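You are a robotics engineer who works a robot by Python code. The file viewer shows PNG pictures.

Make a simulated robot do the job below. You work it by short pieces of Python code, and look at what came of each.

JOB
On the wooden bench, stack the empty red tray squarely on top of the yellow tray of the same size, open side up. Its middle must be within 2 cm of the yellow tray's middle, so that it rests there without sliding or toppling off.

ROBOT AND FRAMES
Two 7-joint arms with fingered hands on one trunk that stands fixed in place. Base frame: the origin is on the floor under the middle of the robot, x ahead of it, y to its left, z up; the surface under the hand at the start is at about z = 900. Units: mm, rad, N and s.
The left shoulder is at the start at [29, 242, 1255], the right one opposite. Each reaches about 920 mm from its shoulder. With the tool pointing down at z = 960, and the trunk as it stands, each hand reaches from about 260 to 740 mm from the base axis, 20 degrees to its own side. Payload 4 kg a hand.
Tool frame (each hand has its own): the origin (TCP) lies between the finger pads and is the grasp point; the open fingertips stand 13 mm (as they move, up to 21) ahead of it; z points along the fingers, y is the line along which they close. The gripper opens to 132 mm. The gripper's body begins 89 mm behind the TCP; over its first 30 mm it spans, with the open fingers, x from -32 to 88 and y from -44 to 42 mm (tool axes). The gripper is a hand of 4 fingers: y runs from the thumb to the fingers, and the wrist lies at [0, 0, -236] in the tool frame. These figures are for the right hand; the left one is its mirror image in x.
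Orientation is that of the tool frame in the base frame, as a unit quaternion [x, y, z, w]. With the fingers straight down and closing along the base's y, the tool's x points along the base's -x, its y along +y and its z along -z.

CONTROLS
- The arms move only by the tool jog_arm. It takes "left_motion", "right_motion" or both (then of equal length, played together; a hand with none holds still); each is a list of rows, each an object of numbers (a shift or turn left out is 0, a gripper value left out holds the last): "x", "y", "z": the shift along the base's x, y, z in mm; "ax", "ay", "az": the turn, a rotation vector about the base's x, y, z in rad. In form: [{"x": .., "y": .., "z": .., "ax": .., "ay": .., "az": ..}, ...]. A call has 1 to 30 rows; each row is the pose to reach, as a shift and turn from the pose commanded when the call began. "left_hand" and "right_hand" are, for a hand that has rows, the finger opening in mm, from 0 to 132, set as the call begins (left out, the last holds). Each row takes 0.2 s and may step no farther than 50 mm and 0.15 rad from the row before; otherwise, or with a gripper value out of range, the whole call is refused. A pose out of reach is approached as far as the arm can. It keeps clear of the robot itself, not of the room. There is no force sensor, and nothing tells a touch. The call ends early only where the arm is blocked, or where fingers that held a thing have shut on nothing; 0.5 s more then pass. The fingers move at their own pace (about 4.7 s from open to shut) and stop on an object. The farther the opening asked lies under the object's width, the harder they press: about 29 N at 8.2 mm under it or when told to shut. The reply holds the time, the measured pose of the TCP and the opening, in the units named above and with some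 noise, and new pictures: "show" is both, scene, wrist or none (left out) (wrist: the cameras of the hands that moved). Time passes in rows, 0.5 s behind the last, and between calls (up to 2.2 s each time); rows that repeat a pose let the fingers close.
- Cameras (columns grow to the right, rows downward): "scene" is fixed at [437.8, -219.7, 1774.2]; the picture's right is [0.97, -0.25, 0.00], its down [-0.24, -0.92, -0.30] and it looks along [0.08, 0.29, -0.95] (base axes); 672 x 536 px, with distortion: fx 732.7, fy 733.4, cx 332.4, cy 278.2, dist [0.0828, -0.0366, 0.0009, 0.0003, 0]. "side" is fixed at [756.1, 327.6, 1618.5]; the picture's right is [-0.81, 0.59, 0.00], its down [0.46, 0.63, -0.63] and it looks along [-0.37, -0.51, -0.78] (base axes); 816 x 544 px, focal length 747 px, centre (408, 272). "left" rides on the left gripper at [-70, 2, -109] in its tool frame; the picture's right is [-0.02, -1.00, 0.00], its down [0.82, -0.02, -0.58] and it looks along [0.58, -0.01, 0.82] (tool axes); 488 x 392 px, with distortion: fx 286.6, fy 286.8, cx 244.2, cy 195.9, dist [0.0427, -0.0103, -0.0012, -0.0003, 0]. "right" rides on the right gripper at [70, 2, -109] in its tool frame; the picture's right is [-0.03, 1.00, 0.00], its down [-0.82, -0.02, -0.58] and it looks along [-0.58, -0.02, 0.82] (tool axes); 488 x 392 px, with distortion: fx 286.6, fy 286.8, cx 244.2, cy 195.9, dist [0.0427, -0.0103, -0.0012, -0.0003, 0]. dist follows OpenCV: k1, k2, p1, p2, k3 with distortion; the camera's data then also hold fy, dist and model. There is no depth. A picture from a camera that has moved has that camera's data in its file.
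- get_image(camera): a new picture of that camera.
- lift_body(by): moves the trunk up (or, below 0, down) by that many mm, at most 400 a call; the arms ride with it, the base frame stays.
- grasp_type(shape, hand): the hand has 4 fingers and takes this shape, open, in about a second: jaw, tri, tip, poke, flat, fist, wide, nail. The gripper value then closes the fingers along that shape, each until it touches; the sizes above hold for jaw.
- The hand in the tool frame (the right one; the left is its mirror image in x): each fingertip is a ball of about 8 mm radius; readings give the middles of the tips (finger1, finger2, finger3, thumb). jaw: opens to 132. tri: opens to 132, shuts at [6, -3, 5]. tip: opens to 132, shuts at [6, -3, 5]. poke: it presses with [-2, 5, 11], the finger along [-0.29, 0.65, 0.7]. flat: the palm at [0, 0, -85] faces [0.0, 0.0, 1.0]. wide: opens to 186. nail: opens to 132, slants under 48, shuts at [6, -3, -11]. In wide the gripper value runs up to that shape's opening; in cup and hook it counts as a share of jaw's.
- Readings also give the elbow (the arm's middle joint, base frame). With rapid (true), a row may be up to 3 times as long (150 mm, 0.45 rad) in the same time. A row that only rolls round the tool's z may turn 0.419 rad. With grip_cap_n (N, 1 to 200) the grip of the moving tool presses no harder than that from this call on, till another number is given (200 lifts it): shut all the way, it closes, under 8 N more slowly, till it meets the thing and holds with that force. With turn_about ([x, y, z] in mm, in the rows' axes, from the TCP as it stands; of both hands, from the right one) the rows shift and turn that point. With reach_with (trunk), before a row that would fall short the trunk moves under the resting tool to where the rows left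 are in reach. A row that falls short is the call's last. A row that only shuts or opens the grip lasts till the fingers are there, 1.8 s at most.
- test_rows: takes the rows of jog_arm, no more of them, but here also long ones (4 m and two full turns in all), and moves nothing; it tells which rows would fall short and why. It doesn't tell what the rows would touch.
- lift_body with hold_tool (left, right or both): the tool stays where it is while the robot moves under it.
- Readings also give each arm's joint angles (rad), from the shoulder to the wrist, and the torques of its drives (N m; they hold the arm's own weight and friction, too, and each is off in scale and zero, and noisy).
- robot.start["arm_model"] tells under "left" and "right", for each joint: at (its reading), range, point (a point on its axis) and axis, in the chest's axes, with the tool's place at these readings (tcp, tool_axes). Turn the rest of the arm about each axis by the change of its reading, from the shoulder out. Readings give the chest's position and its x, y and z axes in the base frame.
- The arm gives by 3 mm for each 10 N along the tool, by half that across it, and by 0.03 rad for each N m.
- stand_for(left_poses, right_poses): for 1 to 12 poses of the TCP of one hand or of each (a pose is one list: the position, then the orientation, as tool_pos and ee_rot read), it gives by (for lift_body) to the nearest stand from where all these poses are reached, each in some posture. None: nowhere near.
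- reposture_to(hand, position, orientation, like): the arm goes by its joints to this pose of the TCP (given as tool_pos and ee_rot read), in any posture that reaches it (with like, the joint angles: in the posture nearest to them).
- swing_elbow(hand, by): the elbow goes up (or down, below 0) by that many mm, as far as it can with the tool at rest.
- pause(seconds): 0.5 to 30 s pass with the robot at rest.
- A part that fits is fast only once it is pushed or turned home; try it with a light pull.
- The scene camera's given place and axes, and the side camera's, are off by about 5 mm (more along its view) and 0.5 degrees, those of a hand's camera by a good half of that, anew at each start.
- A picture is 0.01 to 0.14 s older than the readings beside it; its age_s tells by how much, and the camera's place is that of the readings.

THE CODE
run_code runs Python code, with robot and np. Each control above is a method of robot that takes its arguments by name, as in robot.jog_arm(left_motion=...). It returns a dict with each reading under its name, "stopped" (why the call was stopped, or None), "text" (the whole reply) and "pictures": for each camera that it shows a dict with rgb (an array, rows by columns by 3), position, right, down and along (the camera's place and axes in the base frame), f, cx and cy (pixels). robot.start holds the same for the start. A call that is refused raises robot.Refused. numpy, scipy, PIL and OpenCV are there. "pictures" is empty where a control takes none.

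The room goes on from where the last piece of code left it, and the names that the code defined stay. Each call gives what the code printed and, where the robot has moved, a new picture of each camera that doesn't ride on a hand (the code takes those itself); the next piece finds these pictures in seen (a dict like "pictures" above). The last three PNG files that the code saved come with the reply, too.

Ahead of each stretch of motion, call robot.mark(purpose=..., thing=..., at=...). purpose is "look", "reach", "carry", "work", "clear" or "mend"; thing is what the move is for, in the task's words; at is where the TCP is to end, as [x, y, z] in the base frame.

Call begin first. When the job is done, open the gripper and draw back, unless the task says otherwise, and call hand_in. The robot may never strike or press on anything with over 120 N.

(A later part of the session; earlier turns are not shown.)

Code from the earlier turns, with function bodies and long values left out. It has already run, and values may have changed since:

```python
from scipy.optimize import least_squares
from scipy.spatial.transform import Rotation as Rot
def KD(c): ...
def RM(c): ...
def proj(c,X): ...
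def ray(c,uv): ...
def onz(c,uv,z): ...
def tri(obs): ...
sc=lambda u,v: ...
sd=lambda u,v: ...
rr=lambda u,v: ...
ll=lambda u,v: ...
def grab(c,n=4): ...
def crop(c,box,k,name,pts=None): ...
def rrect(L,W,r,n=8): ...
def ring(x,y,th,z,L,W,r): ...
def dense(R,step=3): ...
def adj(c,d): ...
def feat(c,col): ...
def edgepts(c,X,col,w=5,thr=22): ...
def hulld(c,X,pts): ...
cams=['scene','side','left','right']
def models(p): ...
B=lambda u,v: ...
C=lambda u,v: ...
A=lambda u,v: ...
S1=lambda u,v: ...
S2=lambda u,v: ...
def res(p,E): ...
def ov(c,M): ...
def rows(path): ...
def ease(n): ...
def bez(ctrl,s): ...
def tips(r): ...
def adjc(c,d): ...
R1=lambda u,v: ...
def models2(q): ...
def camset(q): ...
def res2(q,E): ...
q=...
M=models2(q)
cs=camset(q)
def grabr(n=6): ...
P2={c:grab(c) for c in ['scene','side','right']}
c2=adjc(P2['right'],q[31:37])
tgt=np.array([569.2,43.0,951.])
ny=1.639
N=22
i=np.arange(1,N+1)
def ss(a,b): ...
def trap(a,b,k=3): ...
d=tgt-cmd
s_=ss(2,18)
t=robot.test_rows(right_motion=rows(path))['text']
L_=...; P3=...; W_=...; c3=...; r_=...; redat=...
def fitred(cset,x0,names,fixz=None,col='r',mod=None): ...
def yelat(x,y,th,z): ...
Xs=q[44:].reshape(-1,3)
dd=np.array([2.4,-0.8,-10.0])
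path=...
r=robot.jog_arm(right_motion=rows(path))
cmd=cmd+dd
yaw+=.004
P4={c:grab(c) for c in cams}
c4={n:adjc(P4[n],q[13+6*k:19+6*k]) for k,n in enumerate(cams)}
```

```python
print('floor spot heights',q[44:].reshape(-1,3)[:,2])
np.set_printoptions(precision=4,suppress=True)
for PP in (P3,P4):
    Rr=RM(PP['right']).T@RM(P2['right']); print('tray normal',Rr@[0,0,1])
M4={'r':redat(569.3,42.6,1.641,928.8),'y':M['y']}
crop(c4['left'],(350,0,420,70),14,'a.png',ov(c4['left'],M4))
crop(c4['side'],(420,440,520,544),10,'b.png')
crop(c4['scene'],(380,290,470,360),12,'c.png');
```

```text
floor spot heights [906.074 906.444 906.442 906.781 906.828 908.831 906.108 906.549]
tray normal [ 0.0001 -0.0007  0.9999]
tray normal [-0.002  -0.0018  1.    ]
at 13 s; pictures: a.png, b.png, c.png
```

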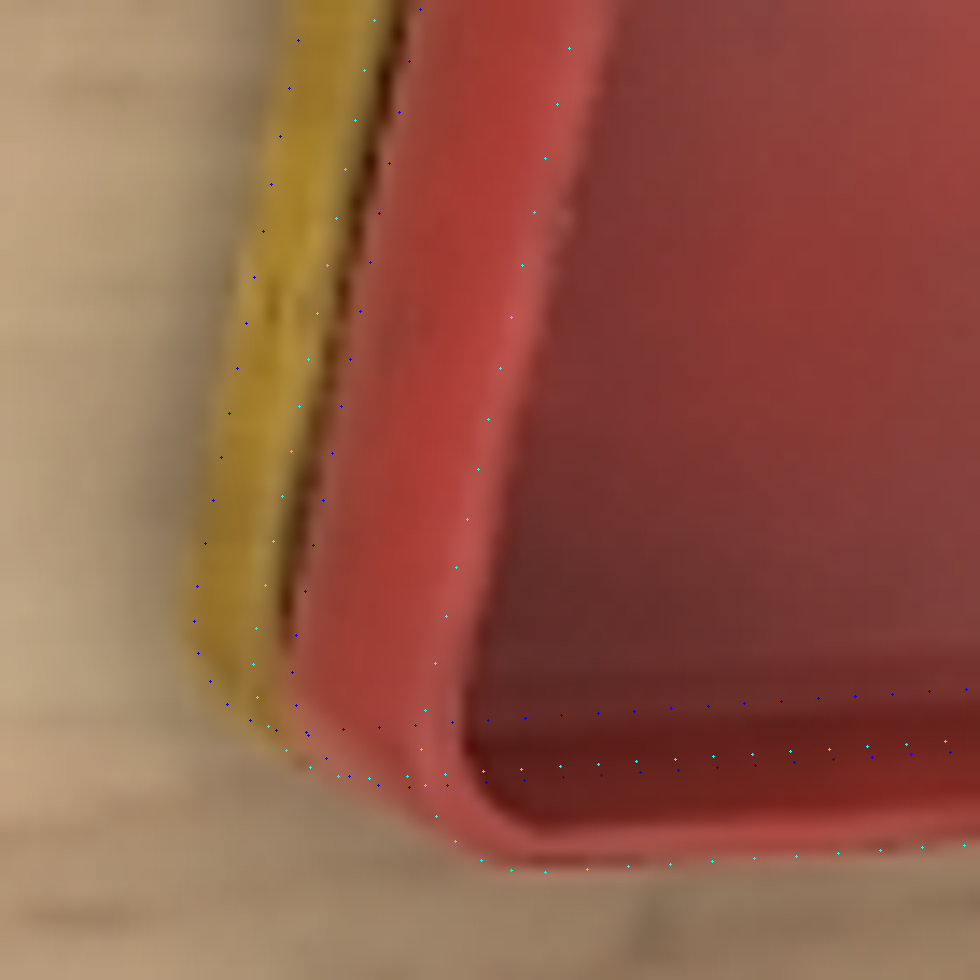

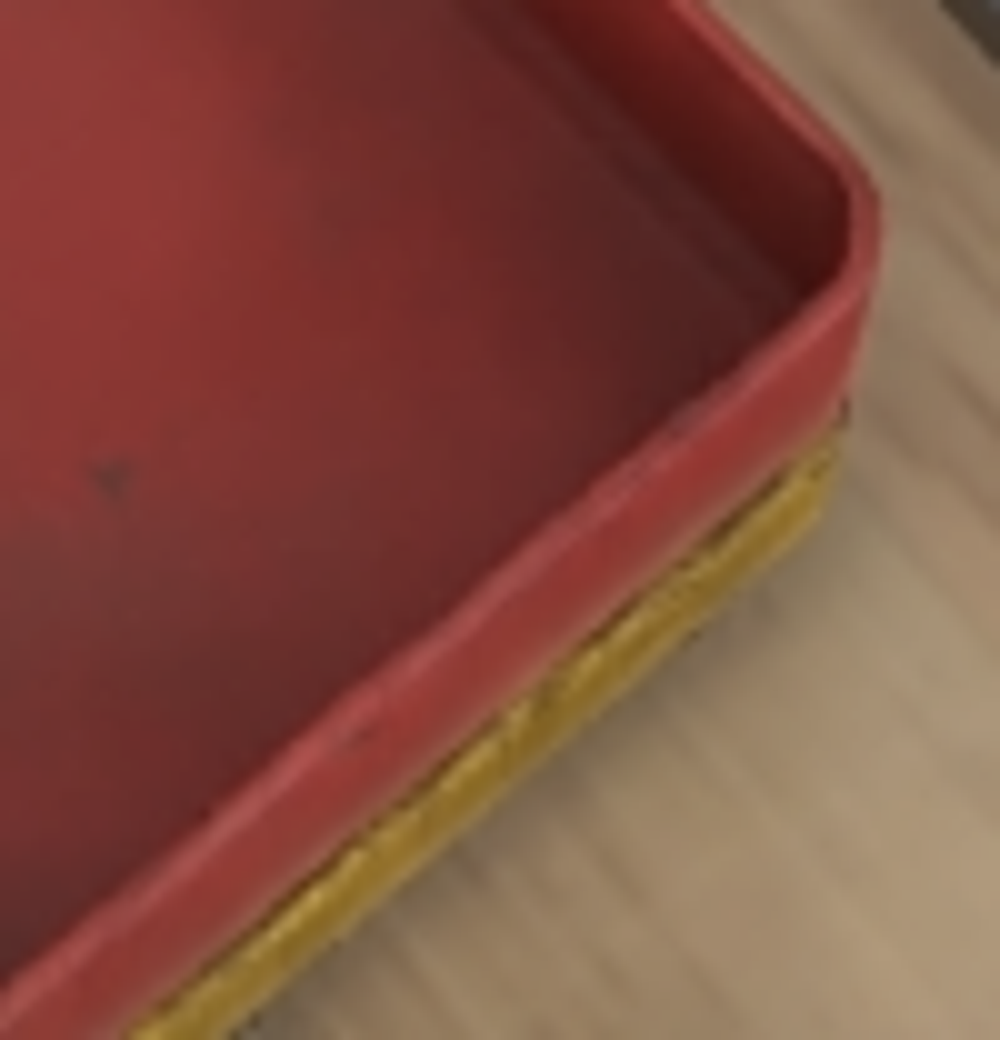

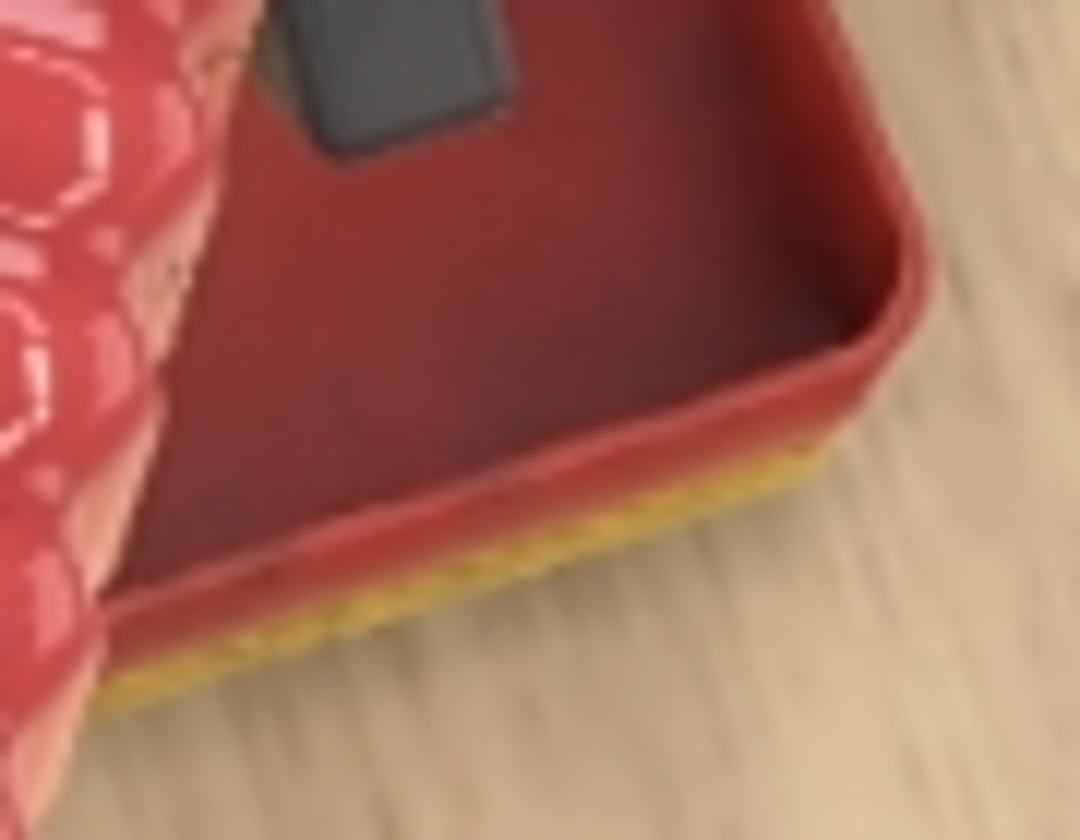

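```python
end=np.array([500.,-200.,1110.])
robot.mark(purpose='clear',thing='red tray',at=end.tolist())
r=robot.jog_arm(right_motion=rows([[0,0,z,0,0,0] for z in (2,3.5,4.5,5)]),right_hand=152); cmd=cmd+[0,0,5]
print(r['stopped'],r['right_tool_pos'],r['right_width'],r['right_fingertips'])
if r['right_width']>143:
    d=end-cmd; N=13; i=np.arange(1,N+1)
    path=np.zeros((N,6)); path[:,:2]=ss(3,13)[:,None]*d[:2]; path[:,2]=d[2]*ss(0,9)
    t=robot.test_rows(right_motion=rows(path))['text']; print(t)
    r=robot.jog_arm(right_motion=rows(path)); cmd=end
    print(r['stopped'],r['right_tool_pos'])
P5={c:grab(c) for c in cams}
c5={n:adjc(P5[n],q[13+6*k:19+6*k]) for k,n in enumerate(cams)}
x5=fitred(c5,[569,43,1.64,928],['scene','side']); print('red',x5,'yellow',q[3:6])
crop(c5['side'],(260,290,540,544),5,'b.png',[(proj(c5['side'],dense(M['y'][:32])),(0,0,255))])
crop(c5['scene'],(280,150,480,380),5,'c.png',[(proj(c5['scene'],dense(M['y'][:32])),(0,0,255))]);
```

```text
None [568.8, 42.7, 948.9] 145.0 [[17.2, 84.4, -1.2], [-18.2, 83.8, -0.9], [-17.9, -84.7, -0.7], [18.9, -84.7, -2.0]]
every row is in reach
right fingertips at the last pose, as now bent (base frame): [[416.0, -224.0, 1113.0], [413.0, -188.0, 1113.0], [581.0, -176.0, 1113.0], [584.0, -212.0, 1113.0]]
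None [498.6, -200.2, 1112.3]
red (array([569.3195,  42.4493,   1.6402, 928.7875,  -0.0093]), {'scene': 183, 'side': 190}, np.float64(0.02619586134247596)) yellow [569.7515  43.1785   1.6398]
at 18 s; pictures: scene, side, b.png, c.png
```

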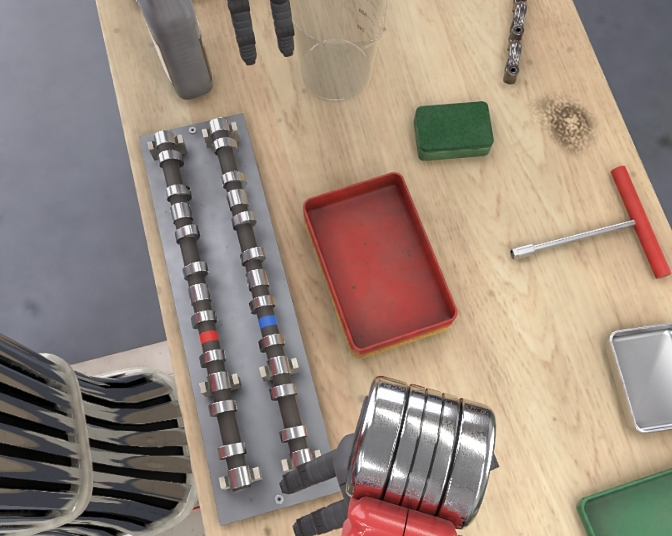

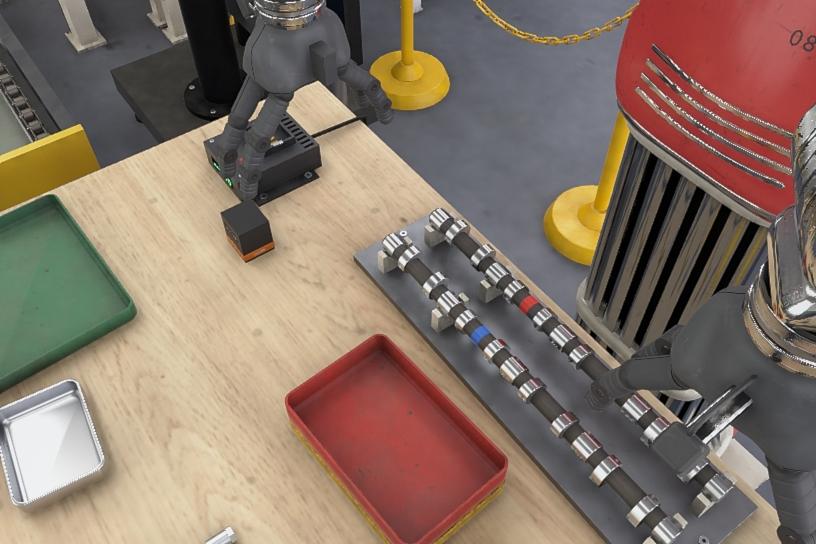

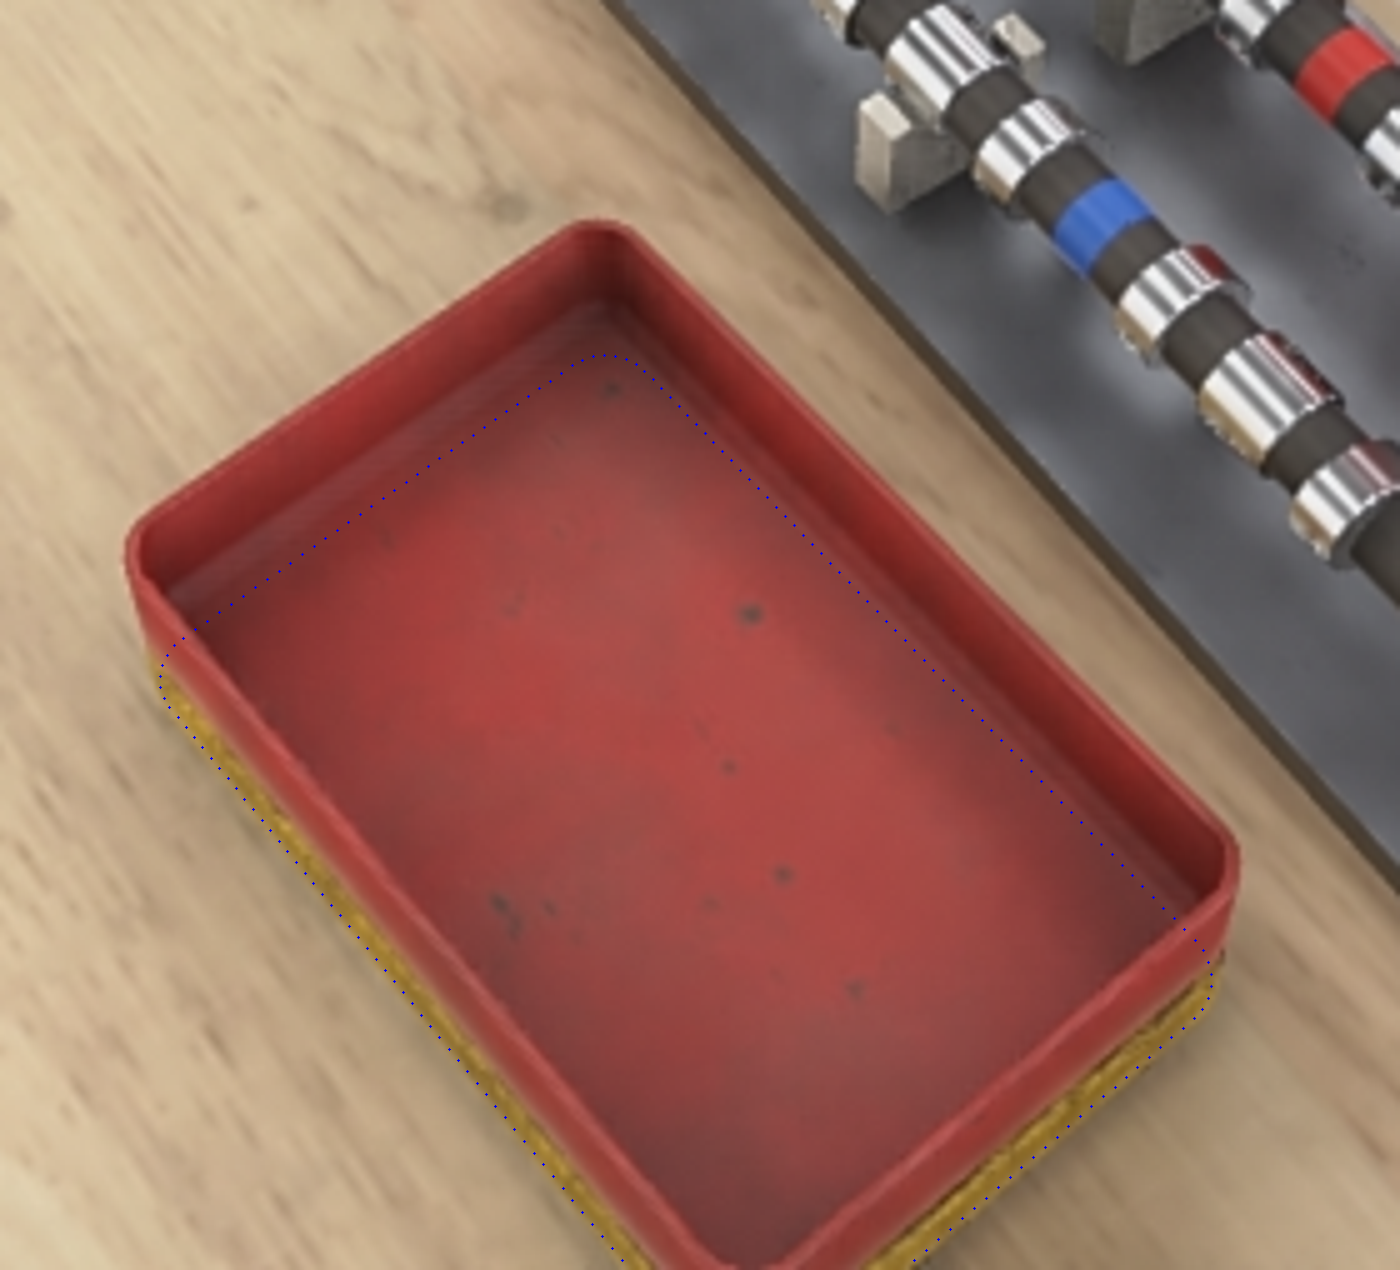

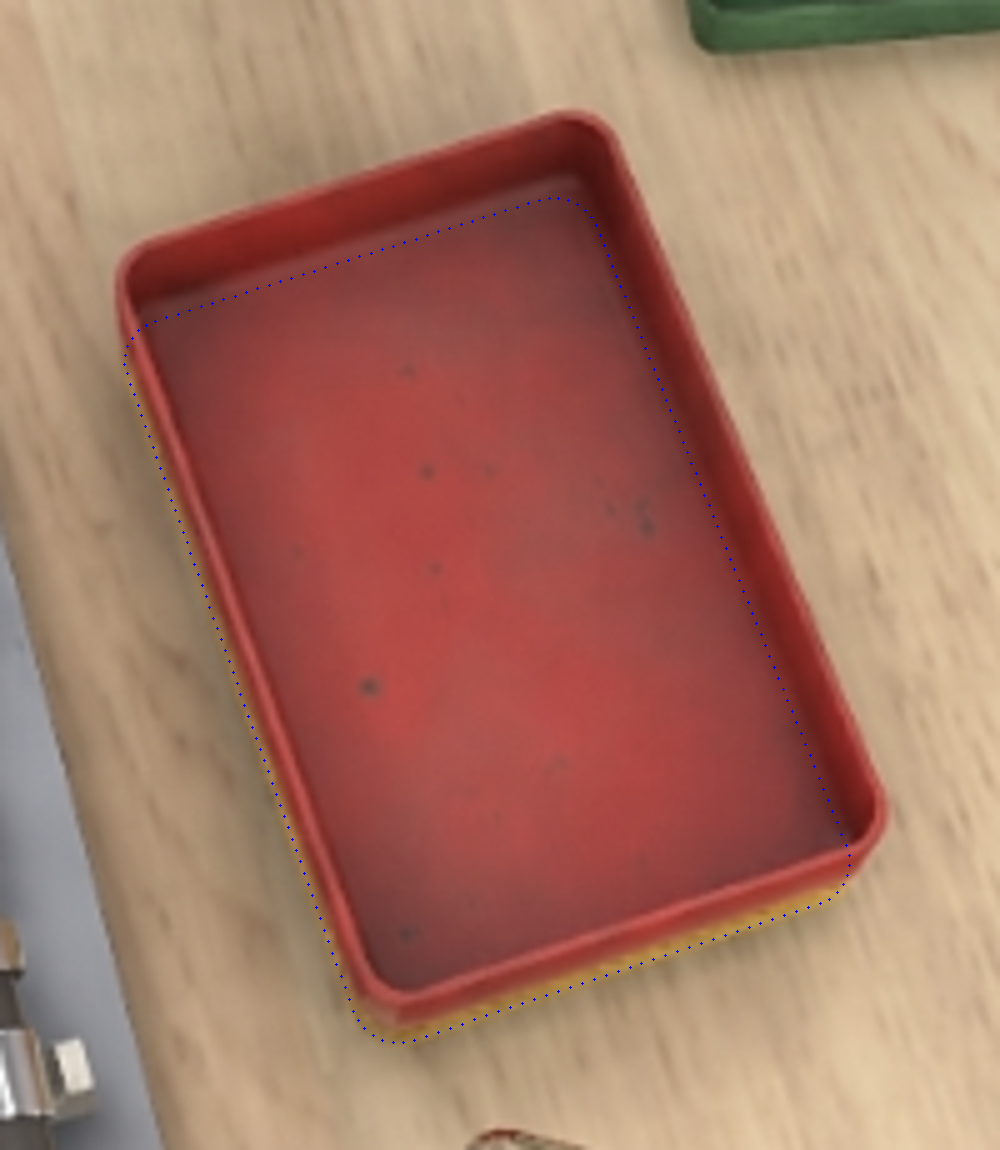

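Request:
hand_in()

```text
Handed in.
```

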